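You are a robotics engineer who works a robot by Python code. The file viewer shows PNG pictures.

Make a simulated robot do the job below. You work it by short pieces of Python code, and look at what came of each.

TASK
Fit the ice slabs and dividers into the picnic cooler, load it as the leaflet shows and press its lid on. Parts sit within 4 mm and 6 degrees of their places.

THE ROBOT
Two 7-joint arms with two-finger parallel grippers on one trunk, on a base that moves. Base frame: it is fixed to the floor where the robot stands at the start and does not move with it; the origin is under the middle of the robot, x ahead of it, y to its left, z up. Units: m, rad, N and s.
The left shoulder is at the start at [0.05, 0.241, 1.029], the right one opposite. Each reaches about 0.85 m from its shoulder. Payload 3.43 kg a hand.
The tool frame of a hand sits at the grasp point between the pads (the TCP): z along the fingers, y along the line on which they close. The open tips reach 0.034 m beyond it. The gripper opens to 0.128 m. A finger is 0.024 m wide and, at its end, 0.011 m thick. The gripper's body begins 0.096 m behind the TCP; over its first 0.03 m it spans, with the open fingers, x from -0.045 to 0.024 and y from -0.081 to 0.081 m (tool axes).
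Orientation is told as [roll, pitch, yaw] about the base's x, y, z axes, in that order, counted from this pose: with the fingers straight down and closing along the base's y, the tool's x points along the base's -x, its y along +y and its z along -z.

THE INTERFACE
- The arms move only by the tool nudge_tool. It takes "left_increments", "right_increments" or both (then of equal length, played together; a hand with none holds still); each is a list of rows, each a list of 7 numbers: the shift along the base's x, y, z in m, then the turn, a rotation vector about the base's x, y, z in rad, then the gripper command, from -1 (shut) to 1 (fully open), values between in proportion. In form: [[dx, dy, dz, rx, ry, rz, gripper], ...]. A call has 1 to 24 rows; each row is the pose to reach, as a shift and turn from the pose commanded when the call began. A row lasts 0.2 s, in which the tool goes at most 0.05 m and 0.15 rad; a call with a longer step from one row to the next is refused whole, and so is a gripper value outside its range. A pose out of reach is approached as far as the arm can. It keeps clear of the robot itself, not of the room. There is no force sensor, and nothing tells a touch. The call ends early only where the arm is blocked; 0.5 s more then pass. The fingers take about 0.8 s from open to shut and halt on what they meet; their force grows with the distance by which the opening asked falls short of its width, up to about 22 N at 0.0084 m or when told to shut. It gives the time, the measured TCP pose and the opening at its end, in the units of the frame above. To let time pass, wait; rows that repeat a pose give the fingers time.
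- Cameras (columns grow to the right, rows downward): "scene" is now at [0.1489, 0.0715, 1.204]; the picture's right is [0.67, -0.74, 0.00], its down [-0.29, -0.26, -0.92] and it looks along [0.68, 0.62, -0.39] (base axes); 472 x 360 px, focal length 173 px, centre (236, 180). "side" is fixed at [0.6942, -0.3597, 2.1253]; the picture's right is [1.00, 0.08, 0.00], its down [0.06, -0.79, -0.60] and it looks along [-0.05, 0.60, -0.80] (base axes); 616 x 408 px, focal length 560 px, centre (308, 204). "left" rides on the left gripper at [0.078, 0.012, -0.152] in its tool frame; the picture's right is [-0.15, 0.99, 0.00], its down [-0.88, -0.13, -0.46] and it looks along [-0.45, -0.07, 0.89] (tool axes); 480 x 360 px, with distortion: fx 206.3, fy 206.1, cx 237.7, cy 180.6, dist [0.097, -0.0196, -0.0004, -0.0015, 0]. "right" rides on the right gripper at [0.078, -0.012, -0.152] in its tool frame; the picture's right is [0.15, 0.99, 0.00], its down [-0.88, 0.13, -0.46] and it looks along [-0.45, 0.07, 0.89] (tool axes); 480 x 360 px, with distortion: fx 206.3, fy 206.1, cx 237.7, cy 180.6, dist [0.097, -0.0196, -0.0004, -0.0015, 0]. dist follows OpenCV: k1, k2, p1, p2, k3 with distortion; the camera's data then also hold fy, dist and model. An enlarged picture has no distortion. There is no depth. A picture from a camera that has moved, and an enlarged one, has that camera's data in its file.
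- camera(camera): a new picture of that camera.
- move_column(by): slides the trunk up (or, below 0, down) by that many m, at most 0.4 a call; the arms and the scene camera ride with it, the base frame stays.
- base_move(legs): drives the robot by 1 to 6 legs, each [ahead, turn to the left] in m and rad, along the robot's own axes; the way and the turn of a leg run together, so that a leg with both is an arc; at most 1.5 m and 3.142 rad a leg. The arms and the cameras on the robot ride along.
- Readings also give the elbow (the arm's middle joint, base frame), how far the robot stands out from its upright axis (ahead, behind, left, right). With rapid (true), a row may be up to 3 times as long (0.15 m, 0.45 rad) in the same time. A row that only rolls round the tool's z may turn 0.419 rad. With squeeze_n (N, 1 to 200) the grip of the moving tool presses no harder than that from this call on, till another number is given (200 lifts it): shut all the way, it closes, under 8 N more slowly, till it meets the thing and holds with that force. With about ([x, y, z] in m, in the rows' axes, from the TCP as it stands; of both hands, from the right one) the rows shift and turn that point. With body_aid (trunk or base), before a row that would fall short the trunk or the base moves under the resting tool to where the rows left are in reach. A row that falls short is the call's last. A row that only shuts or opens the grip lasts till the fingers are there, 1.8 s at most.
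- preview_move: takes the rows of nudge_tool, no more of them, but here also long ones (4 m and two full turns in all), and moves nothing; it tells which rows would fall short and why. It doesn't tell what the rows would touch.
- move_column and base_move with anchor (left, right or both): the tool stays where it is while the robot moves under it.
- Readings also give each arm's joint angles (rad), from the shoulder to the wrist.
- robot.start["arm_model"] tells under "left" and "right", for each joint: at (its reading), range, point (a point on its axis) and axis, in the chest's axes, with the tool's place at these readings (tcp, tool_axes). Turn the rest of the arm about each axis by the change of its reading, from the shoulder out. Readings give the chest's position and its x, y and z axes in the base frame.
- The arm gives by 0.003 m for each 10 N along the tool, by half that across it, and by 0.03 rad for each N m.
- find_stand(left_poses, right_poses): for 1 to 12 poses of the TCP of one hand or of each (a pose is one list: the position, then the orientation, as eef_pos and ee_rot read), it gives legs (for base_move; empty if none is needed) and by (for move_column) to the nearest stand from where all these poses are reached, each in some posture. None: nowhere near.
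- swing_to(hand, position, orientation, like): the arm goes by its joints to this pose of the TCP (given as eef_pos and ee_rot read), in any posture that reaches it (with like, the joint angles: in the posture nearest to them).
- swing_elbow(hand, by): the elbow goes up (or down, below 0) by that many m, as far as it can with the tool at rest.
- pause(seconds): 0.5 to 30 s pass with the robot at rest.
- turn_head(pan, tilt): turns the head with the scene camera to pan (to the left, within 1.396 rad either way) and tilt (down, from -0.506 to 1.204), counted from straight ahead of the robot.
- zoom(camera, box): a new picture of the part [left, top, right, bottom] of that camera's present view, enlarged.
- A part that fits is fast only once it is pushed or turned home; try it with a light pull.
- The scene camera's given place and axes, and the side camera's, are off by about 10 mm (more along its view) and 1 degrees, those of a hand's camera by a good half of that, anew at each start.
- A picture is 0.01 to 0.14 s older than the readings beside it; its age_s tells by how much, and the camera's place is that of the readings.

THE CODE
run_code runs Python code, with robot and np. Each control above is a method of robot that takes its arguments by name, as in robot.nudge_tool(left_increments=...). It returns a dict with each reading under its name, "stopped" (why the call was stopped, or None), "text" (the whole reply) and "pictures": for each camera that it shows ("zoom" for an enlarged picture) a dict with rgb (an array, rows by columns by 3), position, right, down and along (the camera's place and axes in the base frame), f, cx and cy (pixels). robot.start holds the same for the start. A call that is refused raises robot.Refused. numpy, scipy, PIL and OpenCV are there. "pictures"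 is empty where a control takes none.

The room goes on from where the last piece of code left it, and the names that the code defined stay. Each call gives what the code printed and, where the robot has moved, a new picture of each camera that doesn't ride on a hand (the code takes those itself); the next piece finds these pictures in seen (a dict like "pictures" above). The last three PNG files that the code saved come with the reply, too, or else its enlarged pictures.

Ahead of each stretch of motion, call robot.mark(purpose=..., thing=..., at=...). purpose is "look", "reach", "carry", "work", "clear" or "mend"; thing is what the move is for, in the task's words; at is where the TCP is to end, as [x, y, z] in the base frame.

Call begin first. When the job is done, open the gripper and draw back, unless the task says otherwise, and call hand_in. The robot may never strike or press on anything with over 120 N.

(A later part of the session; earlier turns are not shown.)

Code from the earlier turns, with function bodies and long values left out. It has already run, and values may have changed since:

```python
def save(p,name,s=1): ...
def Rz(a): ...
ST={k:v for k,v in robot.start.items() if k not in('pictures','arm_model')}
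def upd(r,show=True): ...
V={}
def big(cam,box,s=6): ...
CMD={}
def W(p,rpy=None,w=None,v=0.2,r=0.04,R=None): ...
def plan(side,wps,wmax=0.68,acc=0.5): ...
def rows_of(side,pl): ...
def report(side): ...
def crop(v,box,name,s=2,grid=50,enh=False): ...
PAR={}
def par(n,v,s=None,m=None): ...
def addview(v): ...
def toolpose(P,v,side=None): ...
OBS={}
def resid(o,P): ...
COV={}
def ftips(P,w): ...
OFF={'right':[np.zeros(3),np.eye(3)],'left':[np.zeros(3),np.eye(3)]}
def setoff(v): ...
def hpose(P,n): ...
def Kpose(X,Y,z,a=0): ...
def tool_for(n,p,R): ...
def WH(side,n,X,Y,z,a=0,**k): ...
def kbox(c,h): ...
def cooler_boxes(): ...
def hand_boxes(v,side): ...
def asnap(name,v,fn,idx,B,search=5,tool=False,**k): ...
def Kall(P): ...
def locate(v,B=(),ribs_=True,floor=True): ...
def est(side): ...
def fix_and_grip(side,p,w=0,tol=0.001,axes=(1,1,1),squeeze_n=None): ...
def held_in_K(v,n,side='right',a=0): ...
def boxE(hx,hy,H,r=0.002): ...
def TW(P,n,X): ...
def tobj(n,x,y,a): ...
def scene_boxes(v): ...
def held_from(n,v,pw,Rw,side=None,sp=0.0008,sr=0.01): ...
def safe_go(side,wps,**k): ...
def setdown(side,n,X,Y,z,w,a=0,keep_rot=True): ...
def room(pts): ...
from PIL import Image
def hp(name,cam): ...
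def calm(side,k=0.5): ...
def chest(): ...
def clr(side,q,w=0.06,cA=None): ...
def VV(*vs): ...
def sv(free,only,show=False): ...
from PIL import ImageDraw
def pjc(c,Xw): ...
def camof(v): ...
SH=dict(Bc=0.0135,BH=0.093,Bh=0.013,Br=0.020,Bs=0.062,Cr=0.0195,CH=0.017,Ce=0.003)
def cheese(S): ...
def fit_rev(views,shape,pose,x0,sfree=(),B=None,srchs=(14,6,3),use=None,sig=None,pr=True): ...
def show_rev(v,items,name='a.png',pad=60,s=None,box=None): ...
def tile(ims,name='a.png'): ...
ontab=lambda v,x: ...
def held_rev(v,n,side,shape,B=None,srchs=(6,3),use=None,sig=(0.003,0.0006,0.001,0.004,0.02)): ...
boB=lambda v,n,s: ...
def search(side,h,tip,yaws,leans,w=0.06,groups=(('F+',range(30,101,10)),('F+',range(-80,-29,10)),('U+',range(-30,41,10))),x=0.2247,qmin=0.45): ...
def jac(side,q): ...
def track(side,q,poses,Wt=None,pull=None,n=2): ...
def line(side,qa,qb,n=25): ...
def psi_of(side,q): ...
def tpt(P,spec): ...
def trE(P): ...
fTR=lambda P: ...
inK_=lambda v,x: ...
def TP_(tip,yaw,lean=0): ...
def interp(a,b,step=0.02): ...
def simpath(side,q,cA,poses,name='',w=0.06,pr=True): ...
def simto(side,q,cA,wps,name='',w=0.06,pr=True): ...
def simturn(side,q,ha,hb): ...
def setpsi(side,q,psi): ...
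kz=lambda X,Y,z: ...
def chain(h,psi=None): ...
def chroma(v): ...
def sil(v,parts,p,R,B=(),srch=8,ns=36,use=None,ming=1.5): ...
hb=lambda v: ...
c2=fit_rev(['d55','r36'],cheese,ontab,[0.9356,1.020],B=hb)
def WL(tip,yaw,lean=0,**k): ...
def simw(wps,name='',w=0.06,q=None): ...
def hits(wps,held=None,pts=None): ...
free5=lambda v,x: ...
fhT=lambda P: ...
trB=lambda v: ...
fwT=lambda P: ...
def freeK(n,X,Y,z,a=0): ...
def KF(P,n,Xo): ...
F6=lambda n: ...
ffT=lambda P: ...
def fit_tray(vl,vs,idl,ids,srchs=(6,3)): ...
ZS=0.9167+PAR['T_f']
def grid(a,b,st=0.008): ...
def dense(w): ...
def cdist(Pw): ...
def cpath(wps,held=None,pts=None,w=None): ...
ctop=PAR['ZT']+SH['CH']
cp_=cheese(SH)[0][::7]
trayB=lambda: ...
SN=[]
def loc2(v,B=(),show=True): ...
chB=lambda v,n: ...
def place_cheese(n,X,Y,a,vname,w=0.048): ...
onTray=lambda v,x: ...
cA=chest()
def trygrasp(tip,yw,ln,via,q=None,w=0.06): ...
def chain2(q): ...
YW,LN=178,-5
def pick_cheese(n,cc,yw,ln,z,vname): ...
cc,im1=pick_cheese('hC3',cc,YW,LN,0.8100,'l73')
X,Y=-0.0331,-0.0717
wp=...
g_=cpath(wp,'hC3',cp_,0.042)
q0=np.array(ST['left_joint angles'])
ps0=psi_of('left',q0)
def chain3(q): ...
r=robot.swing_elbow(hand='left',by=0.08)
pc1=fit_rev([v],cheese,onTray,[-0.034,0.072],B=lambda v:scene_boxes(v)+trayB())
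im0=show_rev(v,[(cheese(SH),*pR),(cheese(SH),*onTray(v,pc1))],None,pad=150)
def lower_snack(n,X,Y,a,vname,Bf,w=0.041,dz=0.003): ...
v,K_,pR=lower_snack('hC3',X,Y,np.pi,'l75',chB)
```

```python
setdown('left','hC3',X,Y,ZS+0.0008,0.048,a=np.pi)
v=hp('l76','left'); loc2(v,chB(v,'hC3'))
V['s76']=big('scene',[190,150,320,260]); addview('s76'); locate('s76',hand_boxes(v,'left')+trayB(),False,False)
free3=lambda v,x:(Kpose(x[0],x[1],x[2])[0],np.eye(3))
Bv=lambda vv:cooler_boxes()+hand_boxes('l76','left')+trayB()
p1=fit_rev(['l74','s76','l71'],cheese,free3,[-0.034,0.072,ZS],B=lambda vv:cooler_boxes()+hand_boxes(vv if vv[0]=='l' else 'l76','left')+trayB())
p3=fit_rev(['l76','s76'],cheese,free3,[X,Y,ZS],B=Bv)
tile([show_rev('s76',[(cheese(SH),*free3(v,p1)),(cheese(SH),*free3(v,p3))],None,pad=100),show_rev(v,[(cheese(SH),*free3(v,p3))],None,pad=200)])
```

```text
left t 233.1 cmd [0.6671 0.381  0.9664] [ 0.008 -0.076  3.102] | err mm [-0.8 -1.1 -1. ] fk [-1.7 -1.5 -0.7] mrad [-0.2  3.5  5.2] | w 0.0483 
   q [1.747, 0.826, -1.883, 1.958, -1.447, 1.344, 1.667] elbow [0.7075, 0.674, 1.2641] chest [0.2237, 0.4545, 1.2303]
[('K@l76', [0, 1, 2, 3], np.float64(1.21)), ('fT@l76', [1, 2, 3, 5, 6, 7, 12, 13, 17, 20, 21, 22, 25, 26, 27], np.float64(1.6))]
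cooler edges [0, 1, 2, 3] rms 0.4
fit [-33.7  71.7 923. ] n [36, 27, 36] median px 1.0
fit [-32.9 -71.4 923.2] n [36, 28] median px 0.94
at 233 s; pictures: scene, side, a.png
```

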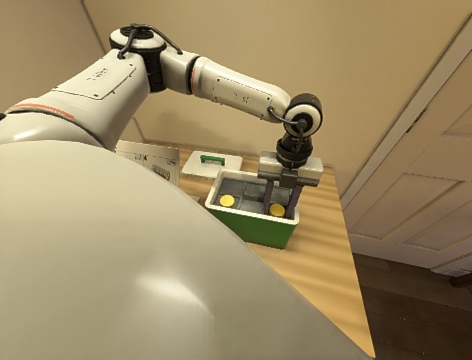

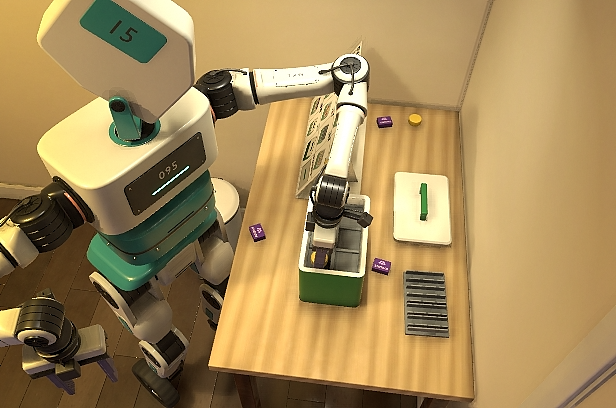

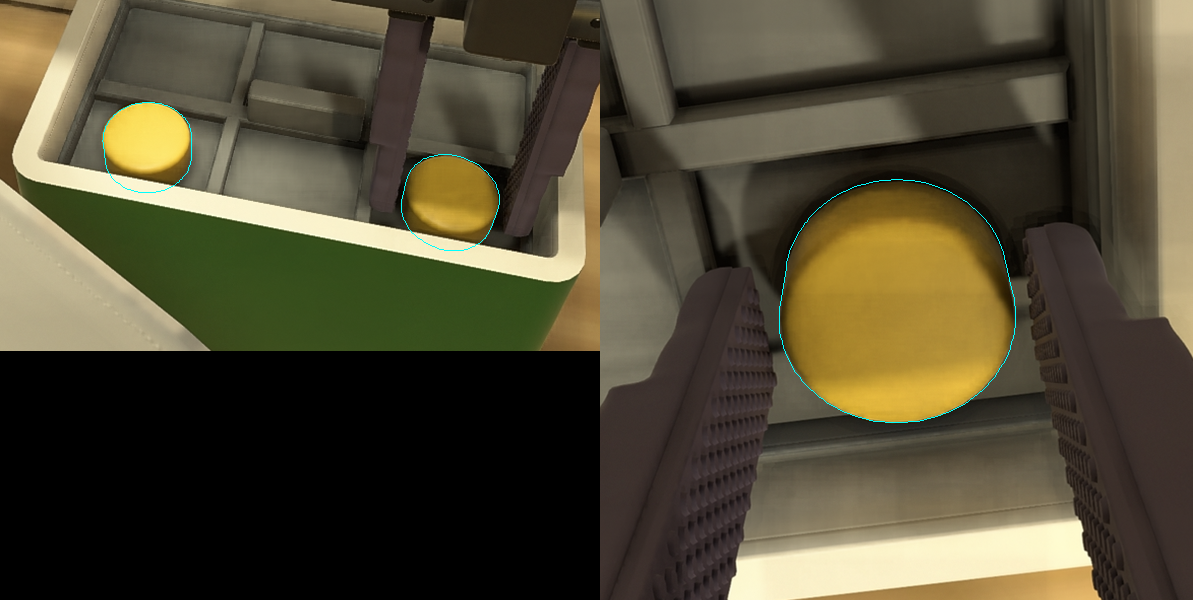

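```python
SN.append(lambda: kbox([-0.033,-0.0714,ZS-PAR['K_z']+0.0095],[0.02,0.02,0.0095]))
vs=['l69','l70','l74','l75','l66','s66','s76','l67']
for it,srch in enumerate((5,3)):
    nm=[]
    for vv in vs:
        Bs=hand_boxes(vv if vv[0]=='l' else {'s66':'l66','s76':'l76'}[vv],'left')+cooler_boxes()+trayB()+[f() for f in SN]+({'l69':chB('l69','hC1'),'l70':chB('l70','hC1'),'l74':chB('l74','hC3')}.get(vv,[]))
        asnap('K@'+vv,vv,Kall,[0,1,2,3],Bs,srch) if vv!='l67' else None
        asnap('fT@'+vv,vv,ffT,[4,5,6,7]+list(range(12,28)),Bs,srch)
        nm+=[k for k in ('K@'+vv,'fT@'+vv) if k in OBS]
    sv(F6('fT')+VV(*vs),nm)
print({k:(round(float(PAR[k])*1e3,1),round(float(COV[k])*1e3,1)) for k in F6('fT')},[(k,np.sqrt(np.mean(resid(OBS[k],PAR)**2)).round(1)) for k in nm])
crop('l45',[880,170,1200,400],'a.png',2.5,20,True); crop('r32',[2150,640,2330,800],'b.png',4,20,True); crop('s62',[200,160,290,260],'c.png',7,10,True)
for vv in ('l45','r32','s62'):
    for z in (0.9157,0.918,0.920): print(vv,z,np.round(pjc(camof(vv),[Kpose(0.0669,0.0895,z)[0],Kpose(0.059,0.0895,z)[0]]),1).tolist())
```

```text
{'fT_x': (0.2, 0.1), 'fT_y': (0.6, 0.1), 'fT_z': (917.2, 0.1), 'fT_rx': (-2.7, 0.9), 'fT_ry': (-3.9, 1.2), 'fT_a': (3139.1, 0.5)} [('K@l69', np.float64(0.9)), ('fT@l69', np.float64(1.7)), ('K@l70', np.float64(1.2)), ('fT@l70', np.float64(1.0)), ('K@l74', np.float64(0.5)), ('fT@l74', np.float64(1.3)), ('K@l75', np.float64(0.4)), ('fT@l75', np.float64(1.5)), ('K@l66', np.float64(1.4)), ('fT@l66', np.float64(1.5)), ('K@s66', np.float64(0.6)), ('fT@s66', np.float64(1.4)), ('K@s76', np.float64(0.7)), ('fT@s76', np.float64(1.4)), ('fT@l67', np.float64(0.3))]
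l45 0.9157 [[954.8, 228.4], [973.5, 307.4]]
l45 0.918 [[949.0, 226.3], [968.1, 306.5]]
l45 0.92 [[943.9, 224.4], [963.4, 305.7]]
r32 0.9157 [[2246.3, 743.3], [2252.4, 711.6]]
r32 0.918 [[2252.6, 745.7], [2258.8, 713.7]]
r32 0.92 [[2258.1, 747.7], [2264.4, 715.6]]
s62 0.9157 [[242.2, 184.9], [238.7, 194.9]]
s62 0.918 [[242.1, 182.1], [238.6, 192.1]]
s62 0.92 [[242.0, 179.7], [238.5, 189.7]]
at 233 s; pictures: a.png, b.png, c.png
```

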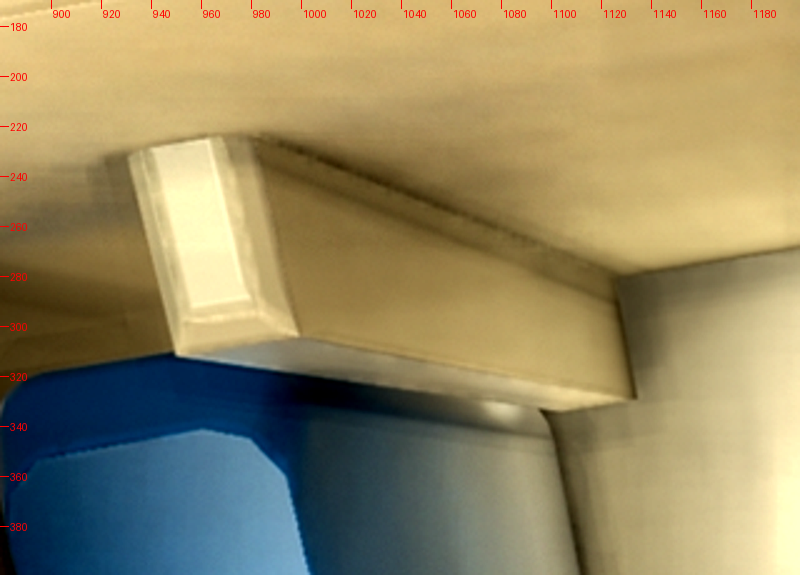

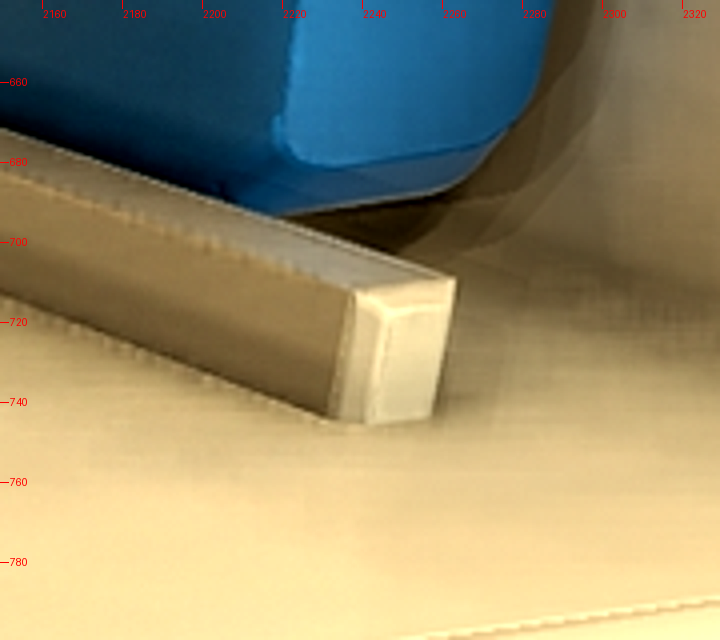

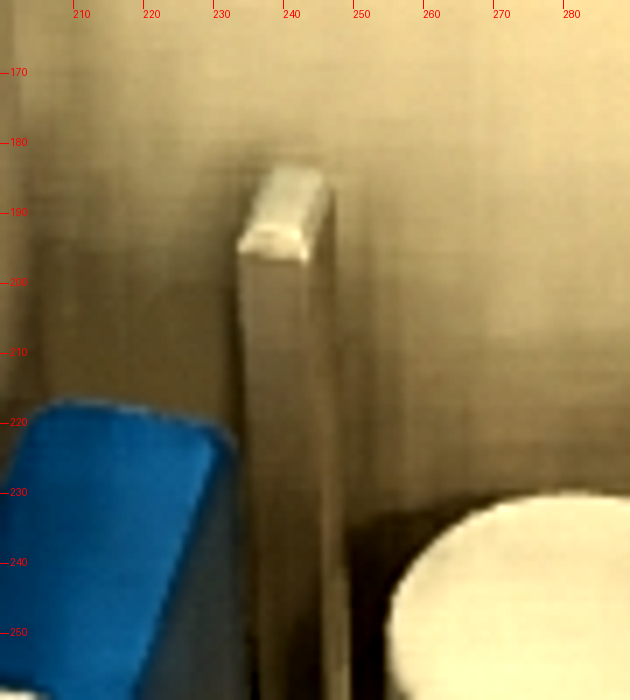

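```python
ZS=0.9215
YW,LN=70,-28; u=np.array([np.cos(np.radians(250)),np.sin(np.radians(250))])
c2=fit_rev(['l56','l72','d55'],cheese,ontab,c2,B=hb)
t2=c2-0.004*u
p,R=CMD['left']; OFF['left']=[np.zeros(3),np.eye(3)]
wp=[W(p+[0,0,0.058],R=R,w=0.048,v=0.14,r=0.025),WL([0.87,0.64,0.985],130,-14,w=0.06,v=0.24,r=0.08),WL([t2[0]-0.006,t2[1]-0.022,0.885],YW,LN,w=0.06,v=0.24,r=0.04),WL([t2[0],t2[1],ctop+0.017],YW,LN,w=0.06,v=0.1)]
qe=simw(wp,'C2'); print(cpath(wp)); simto('left',qe,chest(),[TP_([t2[0],t2[1],0.8121],YW,LN)],'grasp')
pl=plan('left',wp+[WL([t2[0],t2[1],0.8121],YW,LN,w=0.06,v=0.1)]); ix=np.unique(np.linspace(0,len(pl)-1,min(24,len(pl))).round().astype(int))
tx_=robot.preview_move(left_increments=rows_of('left',[pl[i] for i in ix]))['text']; print(len(pl),tx_)
robot.mark(purpose='reach',thing='cheese',at=[float(t) for t in TP_([t2[0],t2[1],0.8121],YW,LN)[0]])
assert 'every row' in tx_
safe_go('left',wp)
print(clr('left',np.array(ST['left_joint angles'])))
v=hp('l77','left')
cc=fit_rev([v],cheese,ontab,c2,B=hb); setoff(v)
V['d77']=big('side',[290,20,470,200]); addview('d77'); save(V['d77'],'b.png',0.7)
show_rev(v,[(cheese(SH),*ontab(v,cc))],box=[0,0,2703,1500],s=0.45)
```

```text
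fit [ 937.2 1021.9] n [36, 36, 36] median px 0.6
C2         arm leaf 0.043 wall 0.106 hand leaf 0.085 wall 0.061 margin 0.25 (q6) q [1.39, 1.36, -2.21, 0.67, -1.44, 0.86, -1.85] elb [0.638, 0.825, 1.204]
[6, 11, 34, 55, 39, 31, 29, 30, 37, 66, 103, 136, 160, 168, 177, 199, 227, 254, 264, 271, 275, 278]
grasp      arm leaf 0.029 wall 0.132 hand leaf 0.095 wall 0.061 margin 0.36 (q3) q [1.27, 1.3, -2.2, 0.58, -1.32, 0.81, -1.89] elb [0.645, 0.813, 1.19]
23 every row is in reach
left t 237.9 cmd [0.9331 1.0107 0.8638] [ 0.    -0.489  1.222] | err mm [ 2.7 -0.7  1.4] fk [ 1.8 -1.2  2.8] mrad [ 2.5 -2.8  6.3] | w 0.0602 
   q [1.311, 1.365, -2.068, 0.67, -1.511, 0.881, -1.831] elbow [0.6364, 0.8272, 1.2023] chest [0.224, 0.4558, 1.2338]
{'tcp': array([0.935, 1.009, 0.867]), 'elb': array([0.636, 0.828, 1.204]), 'arm_leaf': 0.044, 'arm_wall': 0.131, 'hand_leaf': 0.103, 'hand_wall': 0.063, 'low': 0.861}
fit [ 937.9 1023.4] n [36] median px 0.67
true-cmd mm [ 2.7 -0.7  1.4] mrad [ 2.5 -2.8  6.3]
at 238 s; pictures: scene, side, b.png, a.png
```

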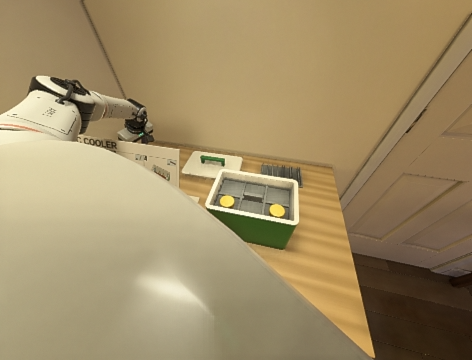

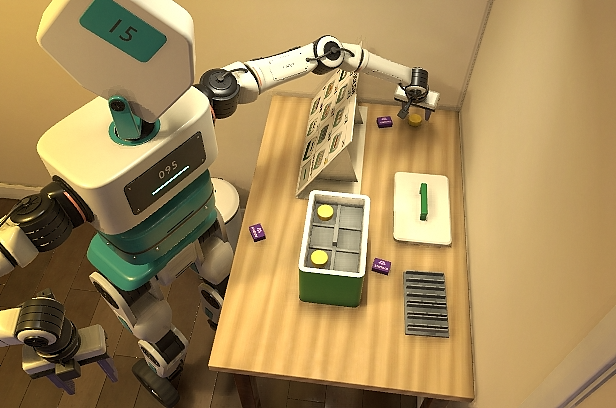

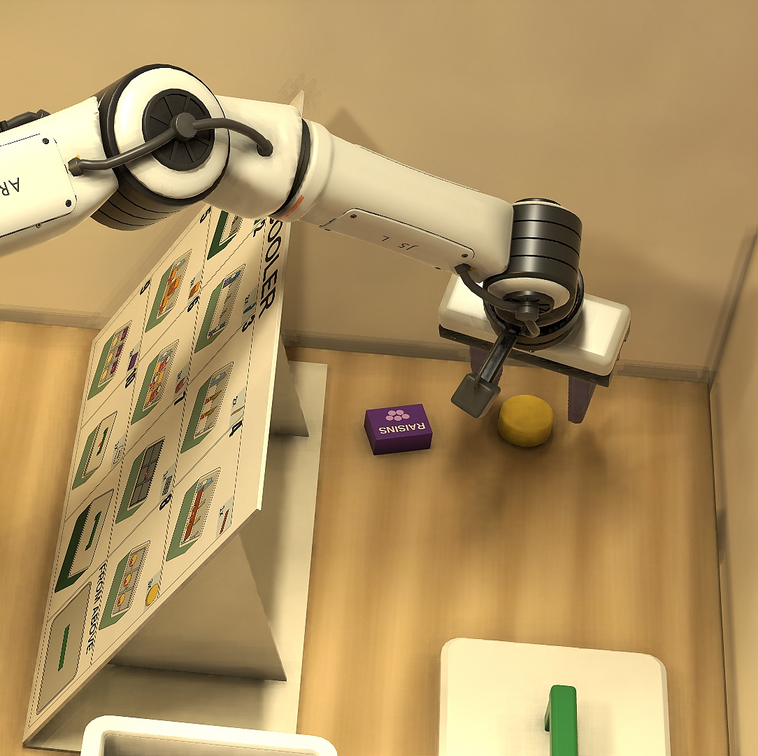

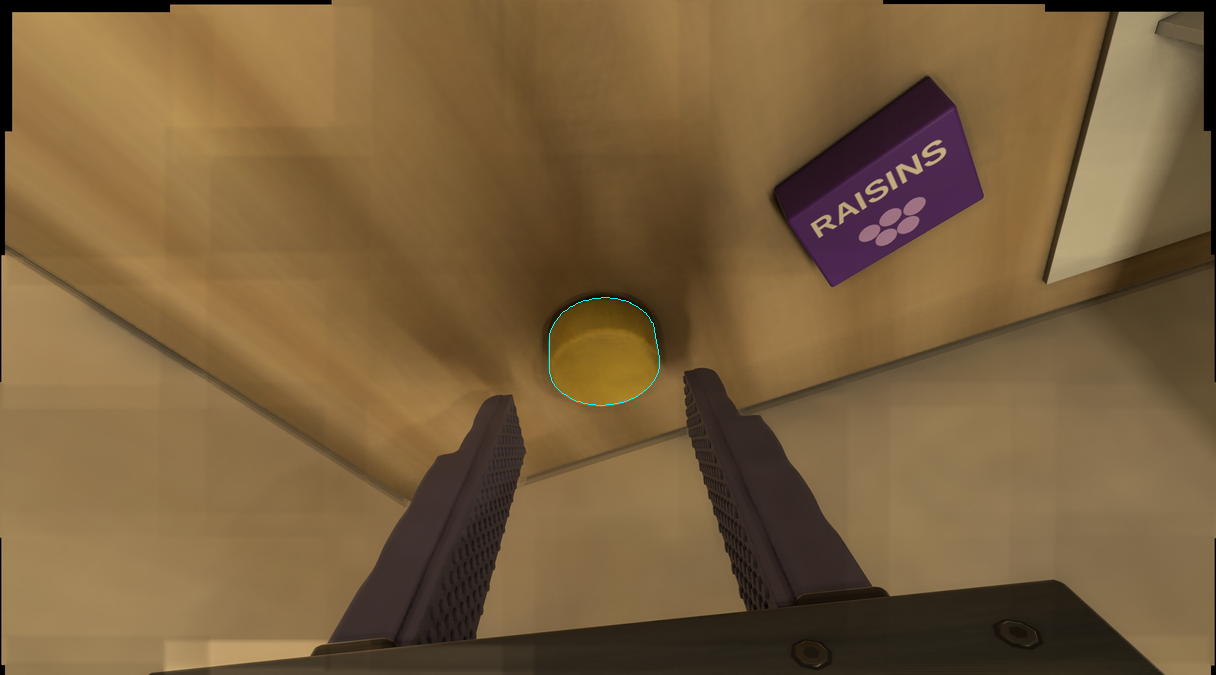

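```python
cc=np.array([0.9374,1.0223]); t2=cc-0.004*u
calm('left')
tipg=[t2[0],t2[1],0.8122]; pg,Rg=TP_(tipg,YW,LN)
wp=[WL(tipg,YW,LN,w=0.06,v=0.05)]; simw(wp,'down')
safe_go('left',wp)
fix_and_grip('left',pg,0,tol=0.0012,squeeze_n=10)
v=hp('l78','left'); V['d78']=big('side',[290,20,470,200]); addview('d78')
print(clr('left',np.array(ST['left_joint angles'])))
xx=fit_rev([v],cheese,lambda v,x:(np.array(x),np.eye(3)),[cc[0],cc[1],PAR['ZT']],B=hb,sig=[0.01,0.01,0.001])
held_from('hC2',v,np.array(xx),Rz(np.radians(YW))); print(hpose(PAR,'hC2')[0], 'tip',est('left')[0]+0.034*est('left')[1][:,2])
show_rev(v,[(cheese(SH),np.array(xx),np.eye(3))],pad=150); save(V['d78'],'b.png',0.6)
```

```text
down       arm leaf 0.027 wall 0.133 hand leaf 0.093 wall 0.061 margin 0.50 (q3) q [1.19, 1.31, -2.07, 0.59, -1.38, 0.82, -1.89] elb [0.643, 0.818, 1.189]
left t 239.0 cmd [0.9318 1.0113 0.8418] [ 0.002 -0.485  1.214] | err mm [1.  0.5 1.8] fk [1.3 1.1 3.2] mrad [ 5.  -5.6  4.7] | w 0.0602 
   q [1.197, 1.314, -2.059, 0.592, -1.401, 0.822, -1.876] elbow [0.6432, 0.8172, 1.1888] chest [0.2239, 0.4558, 1.2338]
left over mm [ 0.4 -1.  -2. ]
left t 240.4 cmd [0.9322 1.0103 0.8399] [ 0.002 -0.485  1.214] | err mm [ 1.2 -0.7  0.4] fk [ 1.4 -0.1  3.4] mrad [4.3 4.1 5.3] | w 0.0401 
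   q [1.187, 1.302, -2.054, 0.576, -1.388, 0.829, -1.888] elbow [0.6441, 0.8165, 1.1843] chest [0.2241, 0.4557, 1.2338]
{'tcp': array([0.934, 1.01 , 0.843]), 'elb': array([0.644, 0.815, 1.188]), 'arm_leaf': 0.028, 'arm_wall': 0.131, 'hand_leaf': 0.096, 'hand_wall': 0.062, 'low': 0.837}
fit [ 936.8 1020.3  800.4] n [26] median px 0.31
[0.0088 0.     0.0405] tip [0.9388 1.0249 0.8115]
at 240 s; pictures: scene, side, a.png, b.png
```

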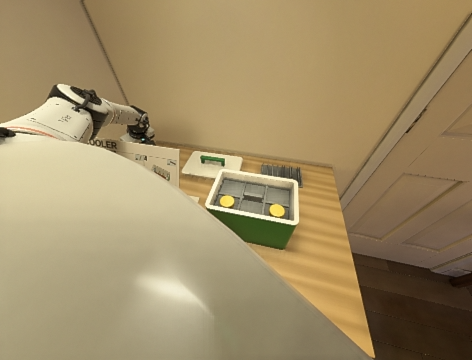

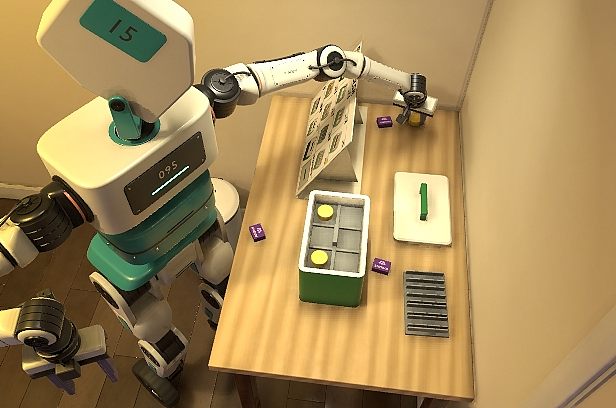

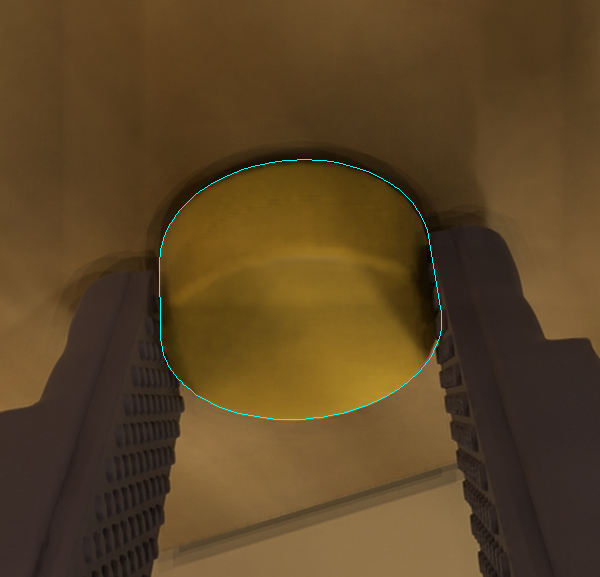

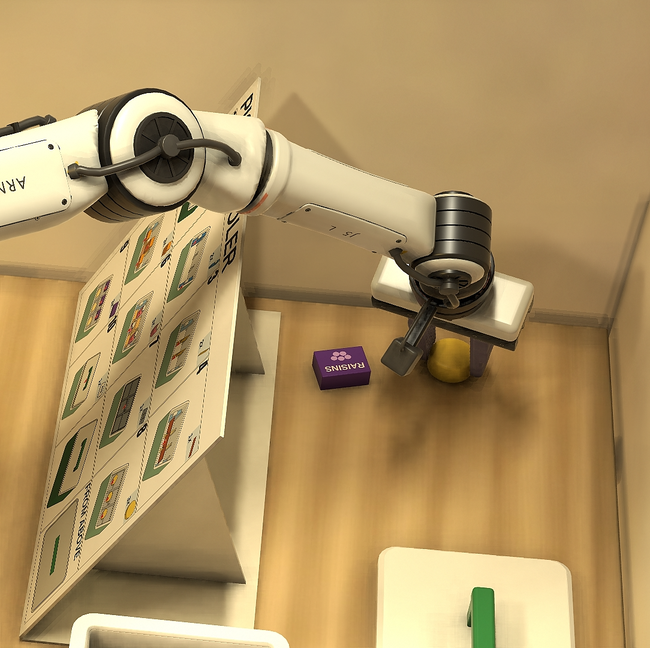

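```python
r=robot.camera(camera='side')
report('left')
assert abs(ST['clock']-240.4)<0.5 and 0.037<ST['left_width']<0.044
X,Y=-0.0331,0.0
calm('left',0)
wp=[WL([t2[0]-0.004,t2[1]-0.015,0.885],YW,LN,v=0.14,r=0.04),WL([0.86,0.62,0.998],130,-18,v=0.24,r=0.08),WH('left','hC2',X,Y,0.968,a=np.pi,v=0.2)]
qe=simw(wp,'C2 in'); g_=cpath(wp,'hC2',cp_,0.042); print(g_); assert min(g_)>10
print([np.round(r[0]+0.034*r[1][:,2],3).tolist() for r in plan('left',wp)])
robot.mark(purpose='carry',thing='cheese',at=[float(t) for t in tool_for('hC2',*Kpose(X,Y,ZS,np.pi))[0]])
safe_go('left',wp)
v=hp('l79','left'); loc2(v,chB(v,'hC2')); setoff(v)
pR=held_rev(v,'hC2','left',cheese,srchs=(12,6,3),sig=(0.003,0.001,0.0005,0.01,0.02)); held_in_K(v,'hC2','left',np.pi)
V['s79']=big('scene',[190,130,320,260]); addview('s79'); locate('s79',hand_boxes(v,'left')+trayB()+chB(v,'hC2'),False,False)
xb=fit_rev([v,'s79'],cheese,free5,[X,Y,0.968,0,0],B=lambda vv:hand_boxes(v,'left'),srchs=(10,4,3))
tile([show_rev(v,[(cheese(SH),*pR)],None,pad=350),show_rev('s79',[(cheese(SH),*free5(v,xb))],None,pad=200)])
```

```text
left t 240.4 cmd [0.9322 1.0103 0.8399] [ 0.002 -0.485  1.214] | err mm [ 1.2 -0.7  0.4] fk [ 1.4 -0.1  3.4] mrad [4.3 4.1 5.3] | w 0.0401 
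   q [1.187, 1.302, -2.054, 0.576, -1.388, 0.829, -1.888] elbow [0.6441, 0.8165, 1.1843] chest [0.2241, 0.4557, 1.2338]
C2 in      arm leaf 0.033 wall 0.103 hand leaf 0.087 wall 0.063 margin 0.13 (q6) q [1.66, 1.02, -1.74, 1.73, -1.07, 1.61, 1.25] elb [0.695, 0.731, 1.247]
[275, 272, 269, 258, 227, 197, 174, 164, 158, 139, 107, 69, 46, 27, 23, 23, 35, 40, 24, 19]
[[0.937, 1.023, 0.819], [0.936, 1.019, 0.844], [0.935, 1.011, 0.869], [0.931, 0.991, 0.89], [0.922, 0.95, 0.904], [0.914, 0.906, 0.917], [0.905, 0.861, 0.93], [0.896, 0.817, 0.943], [0.888, 0.772, 0.956], [0.879, 0.727, 0.969], [0.87, 0.682, 0.981], [0.854, 0.638, 0.99], [0.832, 0.604, 0.994], [0.806, 0.576, 0.994], [0.776, 0.55, 0.991], [0.746, 0.524, 0.988], [0.715, 0.497, 0.985], [0.686, 0.472, 0.982], [0.668, 0.456, 0.98], [0.662, 0.451, 0.979]]
left t 244.9 cmd [0.6783 0.4505 1.0091] [ 0.011 -0.491  3.093] | err mm [ 0.8 -0.9  2.1] fk [ 0.1 -1.3  3.1] mrad [0.2 4.3 7.4] | w 0.0403 
   q [1.71, 1.012, -1.799, 1.726, -1.04, 1.597, 1.248] elbow [0.6952, 0.7276, 1.2552] chest [0.224, 0.456, 1.2339]
[('K@l79', [0, 1, 2, 3], np.float64(1.77)), ('fT@l79', [1, 2, 3, 5, 6, 7, 12, 13, 14, 15, 16, 17, 18, 19, 20, 21, 24, 25, 26, 27], np.float64(1.44))]
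true-cmd mm [ 0.8 -1.4  0.1] mrad [-2.2  5.3  8.4]
fit [  8.6   0.   40.5   5.8 -24.3] n [26] median px 0.36
hC2 in cooler mm [-33.   -1.9 969.6] mrad [-10.8  32.2   2.1]
cooler edges [0, 1, 2, 3] rms 0.24
fit [-33.   -1.8 969.6 -12.6  28.8] n [26, 25] median px 0.42
at 245 s; pictures: scene, side, a.png
```

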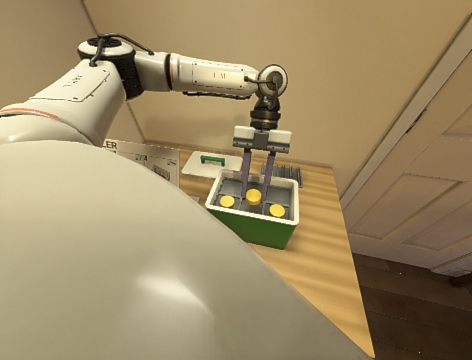

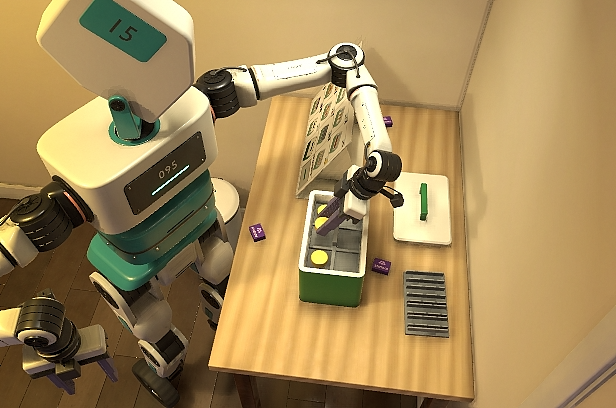

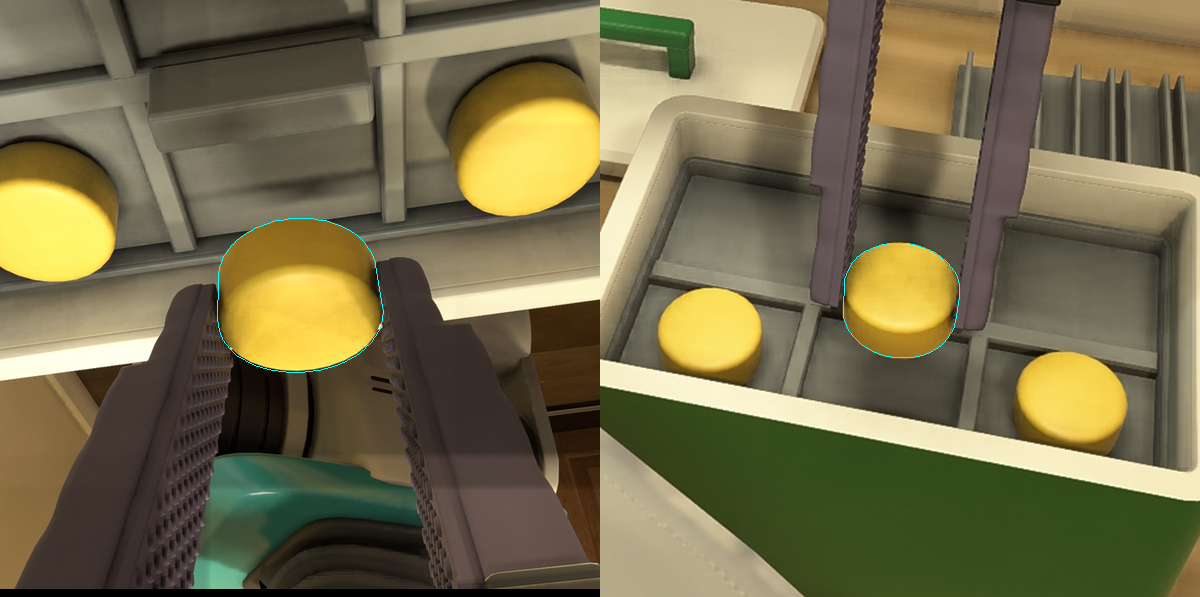

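```python
v,K_,pR=lower_snack('hC2',X,Y,np.pi,'l80',chB)
tp,tR=toolpose(PAR,v,'left'); print('lowest fingertip corner over the tray floor mm',round(((np.array(ftips(PAR,0.04))@tR.T+tp)[:,2].min()-ZS)*1e3,1))
ims=[show_rev(v,[(cheese(SH),*pR)],None,pad=250)]
if np.hypot(K_[0]-X,K_[1]-Y)<0.004 and 0<K_[2]-ZS<0.007:
    setdown('left','hC2',X,Y,ZS+0.0004,0.048,a=np.pi)
    v=hp('l81','left'); loc2(v,chB(v,'hC2'))
    V['s81']=big('scene',[190,150,320,260]); addview('s81'); locate('s81',hand_boxes(v,'left')+trayB(),False,False)
    p2=fit_rev([v,'s81'],cheese,free3,[X,Y,ZS],B=lambda vv:cooler_boxes()+hand_boxes('l81','left')+trayB())
    ims.append(show_rev('s81',[(cheese(SH),*free3(v,p)) for p in (p1,p2,p3)],None,pad=100))
tile(ims)
```

```text
cooler gap [28, 19, 18, 18]
left t 246.0 cmd [0.6772 0.4514 0.9657] [-0.001 -0.458  3.096] | err mm [ 0.1 -2.3 -0.4] fk [-1.2 -1.2  2. ] mrad [0.  5.5 9. ] | w 0.0403 
   q [1.635, 1.007, -1.829, 1.747, -1.126, 1.503, 1.244] elbow [0.6989, 0.7283, 1.2373] chest [0.224, 0.4558, 1.2338]
[('K@l80', [0, 1, 2], np.float64(1.26)), ('fT@l80', [2, 3, 6, 7, 12, 15, 16, 17, 18, 19, 20, 24, 25, 26, 27], np.float64(1.46))]
true-cmd mm [-0.7 -1.9 -0.6] mrad [-2.7  5.4 10.4]
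hC2 in cooler mm [-34.2  -1.  925. ] mrad [-0.5  0.   2. ]
lowest fingertip corner over the tray floor mm 7.7
left t 247.1 cmd [0.6784 0.4524 0.9625] [-0.001 -0.458  3.096] | err mm [-0.2 -0.5  0.6] fk [-0.9  0.5  1.8] mrad [0.  5.5 9. ] | w 0.048 
   q [1.628, 1.012, -1.831, 1.742, -1.129, 1.501, 1.236] elbow [0.6965, 0.7259, 1.2378] chest [0.224, 0.4558, 1.2338]
[('K@l81', [0, 1, 2], np.float64(1.28)), ('fT@l81', [2, 3, 6, 7, 12, 13, 14, 15, 16, 17, 18, 19, 20, 24, 25, 26, 27], np.float64(1.63))]
cooler edges [0, 1, 2, 3] rms 0.26
fit [-32.3   1.4 922.9] n [22, 28] median px 0.45
at 247 s; pictures: scene, side, a.png
```

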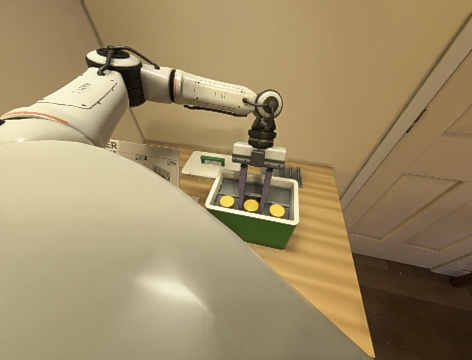

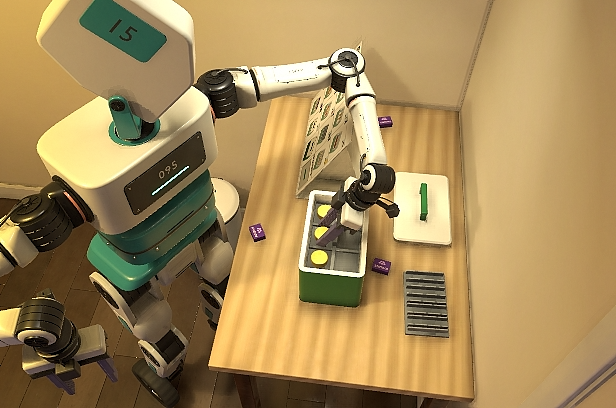

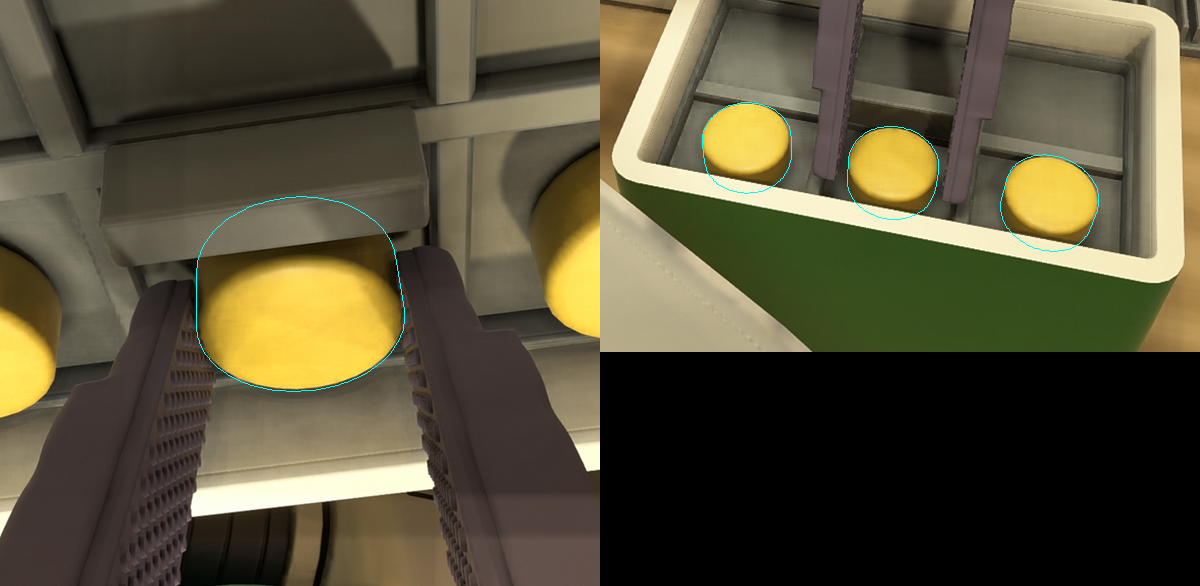

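```python
SN.append(lambda: kbox([-0.0323,0.0014,ZS-PAR['K_z']+0.0095],[0.02,0.02,0.0095]))
for k,x in dict(R_hx=0.0165,R_hy=0.023,R_H=0.016).items(): par(k,x,0.003)
raE=lambda P:boxE(P['R_hx'],P['R_hy'],P['R_H'],0.0005)
tobj('R1',0.478,0.527,np.radians(27)); tobj('R2',0.8306,0.4475,np.radians(77)); tobj('R3',0.8357,1.0013,np.radians(103))
fR={n:(lambda P,n=n:TW(P,n,raE(P))) for n in ('R1','R2','R3')}
def rbox(n): return (np.array([PAR[n+'_x'],PAR[n+'_y'],PAR['ZT']+PAR['R_H']/2]),np.array([PAR['R_hx'],PAR['R_hy'],PAR['R_H']/2])-0.0008,Rz(PAR[n+'_a']))
RV={'R1':['r48','s33','l64','d55','l39'],'R2':['l54','l58','d55'],'R3':['l77','l72','l56','d55']}
def snapR(n,vv,srch,idx=range(4)):
    keep=V[vv]['rgb']
    Bs=[rbox(n)]+cooler_boxes()+(hand_boxes(vv,V[vv]['cam']) if vv[0] in 'rl' else [])
    return asnap(n+'e@'+vv,vv,fR[n],idx,Bs,srch)
RK=['R_hx','R_hy','R_H']
for srch,fr in ((14,[]),(7,RK),(4,RK)):
    nm=[]
    for n,vs in RV.items():
        for vv in vs:
            snapR(n,vv,srch)
            if n+'e@'+vv in OBS: nm.append(n+'e@'+vv)
    sv(fr+[n+k for n in RV for k in ('_x','_y','_a')],nm)
print({k:round(float(PAR[k])*1e3,1) for k in RK+[n+k for n in RV for k in ('_x','_y','_a')]})
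for k in nm: print(k,OBS[k]['idx'].tolist(),np.round(resid(OBS[k],PAR),1).tolist())
def ov(vv,fn,pad=40,s=None,tool=False):
    c=camof(vv); E=fn(PAR); uv=pjc(c,np.array(E).reshape(-1,3)); box=[int(uv[:,0].min()-pad),int(uv[:,1].min()-pad),int(uv[:,0].max()+pad),int(uv[:,1].max()+pad)]
    s=s or 400/max(box[2]-box[0],box[3]-box[1]); im=Image.fromarray(V[vv]['rgb']).crop(box); im=im.resize((int(im.width*s),int(im.height*s)),Image.LANCZOS); dr=ImageDraw.Draw(im)
    for a,b in ((uv+0.5-box[:2])*s).reshape(-1,2,2): dr.line([tuple(a),tuple(b)],fill=(0,255,255),width=1)
    return im
tile([ov('r48',fR['R1']),ov('l54',fR['R2']),ov('l77',fR['R3']),ov('d55',fR['R3'],20)])
```

```text
{'R_hx': 17.0, 'R_hy': 23.1, 'R_H': 16.4, 'R1_x': 479.2, 'R1_y': 526.5, 'R1_a': 473.6, 'R2_x': 829.7, 'R2_y': 447.6, 'R2_a': 1330.0, 'R3_x': 836.3, 'R3_y': 1003.9, 'R3_a': 1827.8}
R1e@r48 [0, 1, 2, 3] [-0.9, -0.7, 0.0, 0.2, -0.2, -0.3, -0.0, -0.0]
R1e@s33 [0, 1, 2, 3] [2.0, 1.7, 1.1, 1.1, 0.3, 0.2, 0.0, 0.0]
R1e@l64 [0, 1, 2, 3] [0.4, 0.7, -0.0, -0.8, 3.1, 2.4, 3.7, 3.9]
R1e@d55 [0, 1, 2, 3] [-1.2, -1.4, -1.6, -1.7, -2.4, -2.6, -2.1, -1.8]
R1e@l39 [0, 1, 2, 3] [0.4, 0.2, 1.4, 1.4, -0.8, -0.5, 0.1, -0.1]
R2e@l54 [0, 1, 3] [1.5, 1.0, -0.0, -0.3, -0.8, -1.0]
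R2e@l58 [0, 1, 2] [-1.1, -1.3, 1.0, 1.2, 2.2, 2.4]
R2e@d55 [0, 1, 2, 3] [-0.6, -0.7, -1.1, -1.0, -0.3, -0.7, 0.4, 0.6]
R3e@l77 [2] [1.6, 1.2]
R3e@l72 [0, 1, 2, 3] [2.5, 1.7, 0.5, 0.7, -1.1, -1.5, 0.2, 0.6]
R3e@l56 [0, 1, 2, 3] [-0.8, -1.2, -1.7, -1.5, -0.7, -1.2, -0.0, 0.4]
R3e@d55 [0, 1, 2, 3] [0.2, 0.1, -0.3, -0.0, -1.0, -0.9, -0.3, -0.3]
at 247 s; pictures: a.png
```

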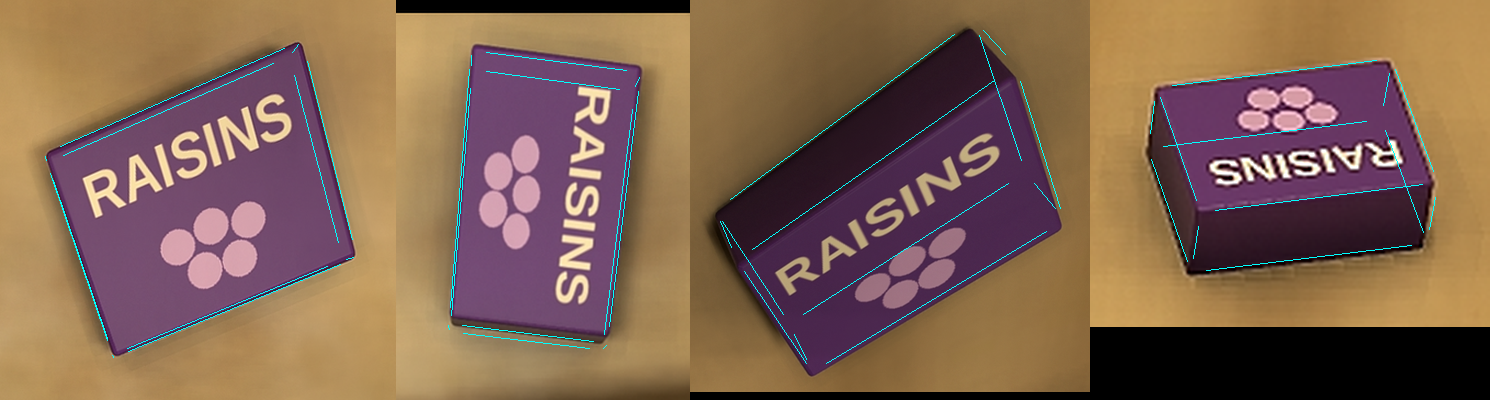

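```python
rtop=PAR['ZT']+PAR['R_H']
YW,LN=np.degrees(PAR['R3_a']),-15; rp=np.array([PAR['R3_x'],PAR['R3_y']])
for ln in (-10,-15,-20,-25):
    p,R=TP_([rp[0],rp[1],0.8095],YW,ln); l_,w_=room(dense(0.064)@R.T+p); i=l_.argmin(); print(ln,l_.min().round(3),w_.min().round(3),dense(0.064)[i].round(3),(dense(0.064)[i]@R.T+p).round(3))
p,R=CMD['left']; OFF['left']=[np.array([0,0,-0.0005]),np.eye(3)]
wp=[W(p+[0.012,0,0.058],R=R,w=0.048,v=0.14,r=0.025),WL([0.87,0.64,0.985],145,-17,w=0.064,v=0.24,r=0.08),WL([rp[0]+0.012,rp[1]-0.022,0.885],YW,LN,w=0.064,v=0.24,r=0.04),WL([rp[0],rp[1],rtop+0.014],YW,LN,w=0.064,v=0.1)]
qe=simw(wp,'R3'); print(cpath(wp)); qg=simto('left',qe,chest(),[TP_([rp[0],rp[1],0.8095],YW,LN)],'grasp')
lo=min(room(dense(0.064)@r[1].T+r[0])[0].min() for r in plan('left',wp)); print('hand to leaflet on the way',lo.round(3))
def prev_all(wps):
    pl=plan('left',wps); ix=np.unique(np.linspace(0,len(pl)-1,min(24,len(pl))).round().astype(int))
    t=robot.preview_move(left_increments=rows_of('left',[pl[i] for i in ix]))['text']; print(len(pl),t); return 'every row' in t
ok=prev_all(wp+[WL([rp[0],rp[1],0.8095],YW,LN,w=0.064,v=0.1)])
robot.mark(purpose='reach',thing='raisins',at=[float(t) for t in TP_([rp[0],rp[1],0.8095],YW,LN)[0]])
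assert ok and lo>0.018 and clr('left',qg)['arm_leaf']>0.02
safe_go('left',wp)
print(clr('left',np.array(ST['left_joint angles'])))
v=hp('l82','left')
def viewR(v,n,srchs=(14,5)):
    for srch in srchs:
        snapR(n,v,srch); sv(VV(v),[n+'e@'+v])
    print(OBS[n+'e@'+v]['idx'],np.round(resid(OBS[n+'e@'+v],PAR),1))
viewR(v,'R3'); setoff(v)
V['d82']=big('side',[290,20,470,200]); addview('d82'); save(V['d82'],'b.png',0.6)
ov(v,fR['R3'],400,0.7).save('a.png')
```

```text
-10 0.023 0.05 [-0.045  0.083 -0.096] [0.75  1.004 0.945]
-15 0.025 0.062 [-0.045  0.083 -0.096] [0.753 0.992 0.947]
-20 0.027 0.072 [-0.005  0.044  0.034] [0.792 0.997 0.811]
-25 0.027 0.073 [-0.005  0.044  0.034] [0.793 0.997 0.812]
R3         arm leaf 0.039 wall 0.094 hand leaf 0.030 wall 0.062 margin 0.18 (q6) q [1.54, 1.58, -2.16, 0.9, -1.44, 1.13, -1.36] elb [0.591, 0.872, 1.222]
[21, 30, 52, 46, 27, 27, 33, 47, 81, 114, 147, 172, 203, 219, 242, 265, 274, 278, 280, 280]
grasp      arm leaf 0.027 wall 0.108 hand leaf 0.025 wall 0.062 margin 0.34 (q3) q [1.47, 1.52, -2.23, 0.85, -1.32, 1.05, -1.38] elb [0.603, 0.862, 1.218]
hand to leaflet on the way 0.03
21 every row is in reach
left t 251.6 cmd [0.8385 0.9954 0.8636] [-0.    -0.262  1.828] | err mm [ 0.4 -0.4  0.5] fk [-0.5  0.6  1.7] mrad [ 0.9 -2.7  6.4] | w 0.064 
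   q [1.393, 1.587, -2.012, 0.909, -1.443, 1.136, -1.351] elbow [0.588, 0.8707, 1.2255] chest [0.224, 0.4558, 1.2338]
{'tcp': array([0.838, 0.996, 0.865]), 'elb': array([0.59 , 0.873, 1.223]), 'arm_leaf': 0.04, 'arm_wall': 0.107, 'hand_leaf': 0.03, 'hand_wall': 0.061, 'low': 0.862}
[0 1 2 3] [ 0.4 -0.  -0.6 -0.   0.3  0.3 -0.2 -0.3]
true-cmd mm [ 0.1 -0.1  0.4] mrad [ 1.1 -2.7  6.4]
at 252 s; pictures: scene, side, b.png, a.png
```

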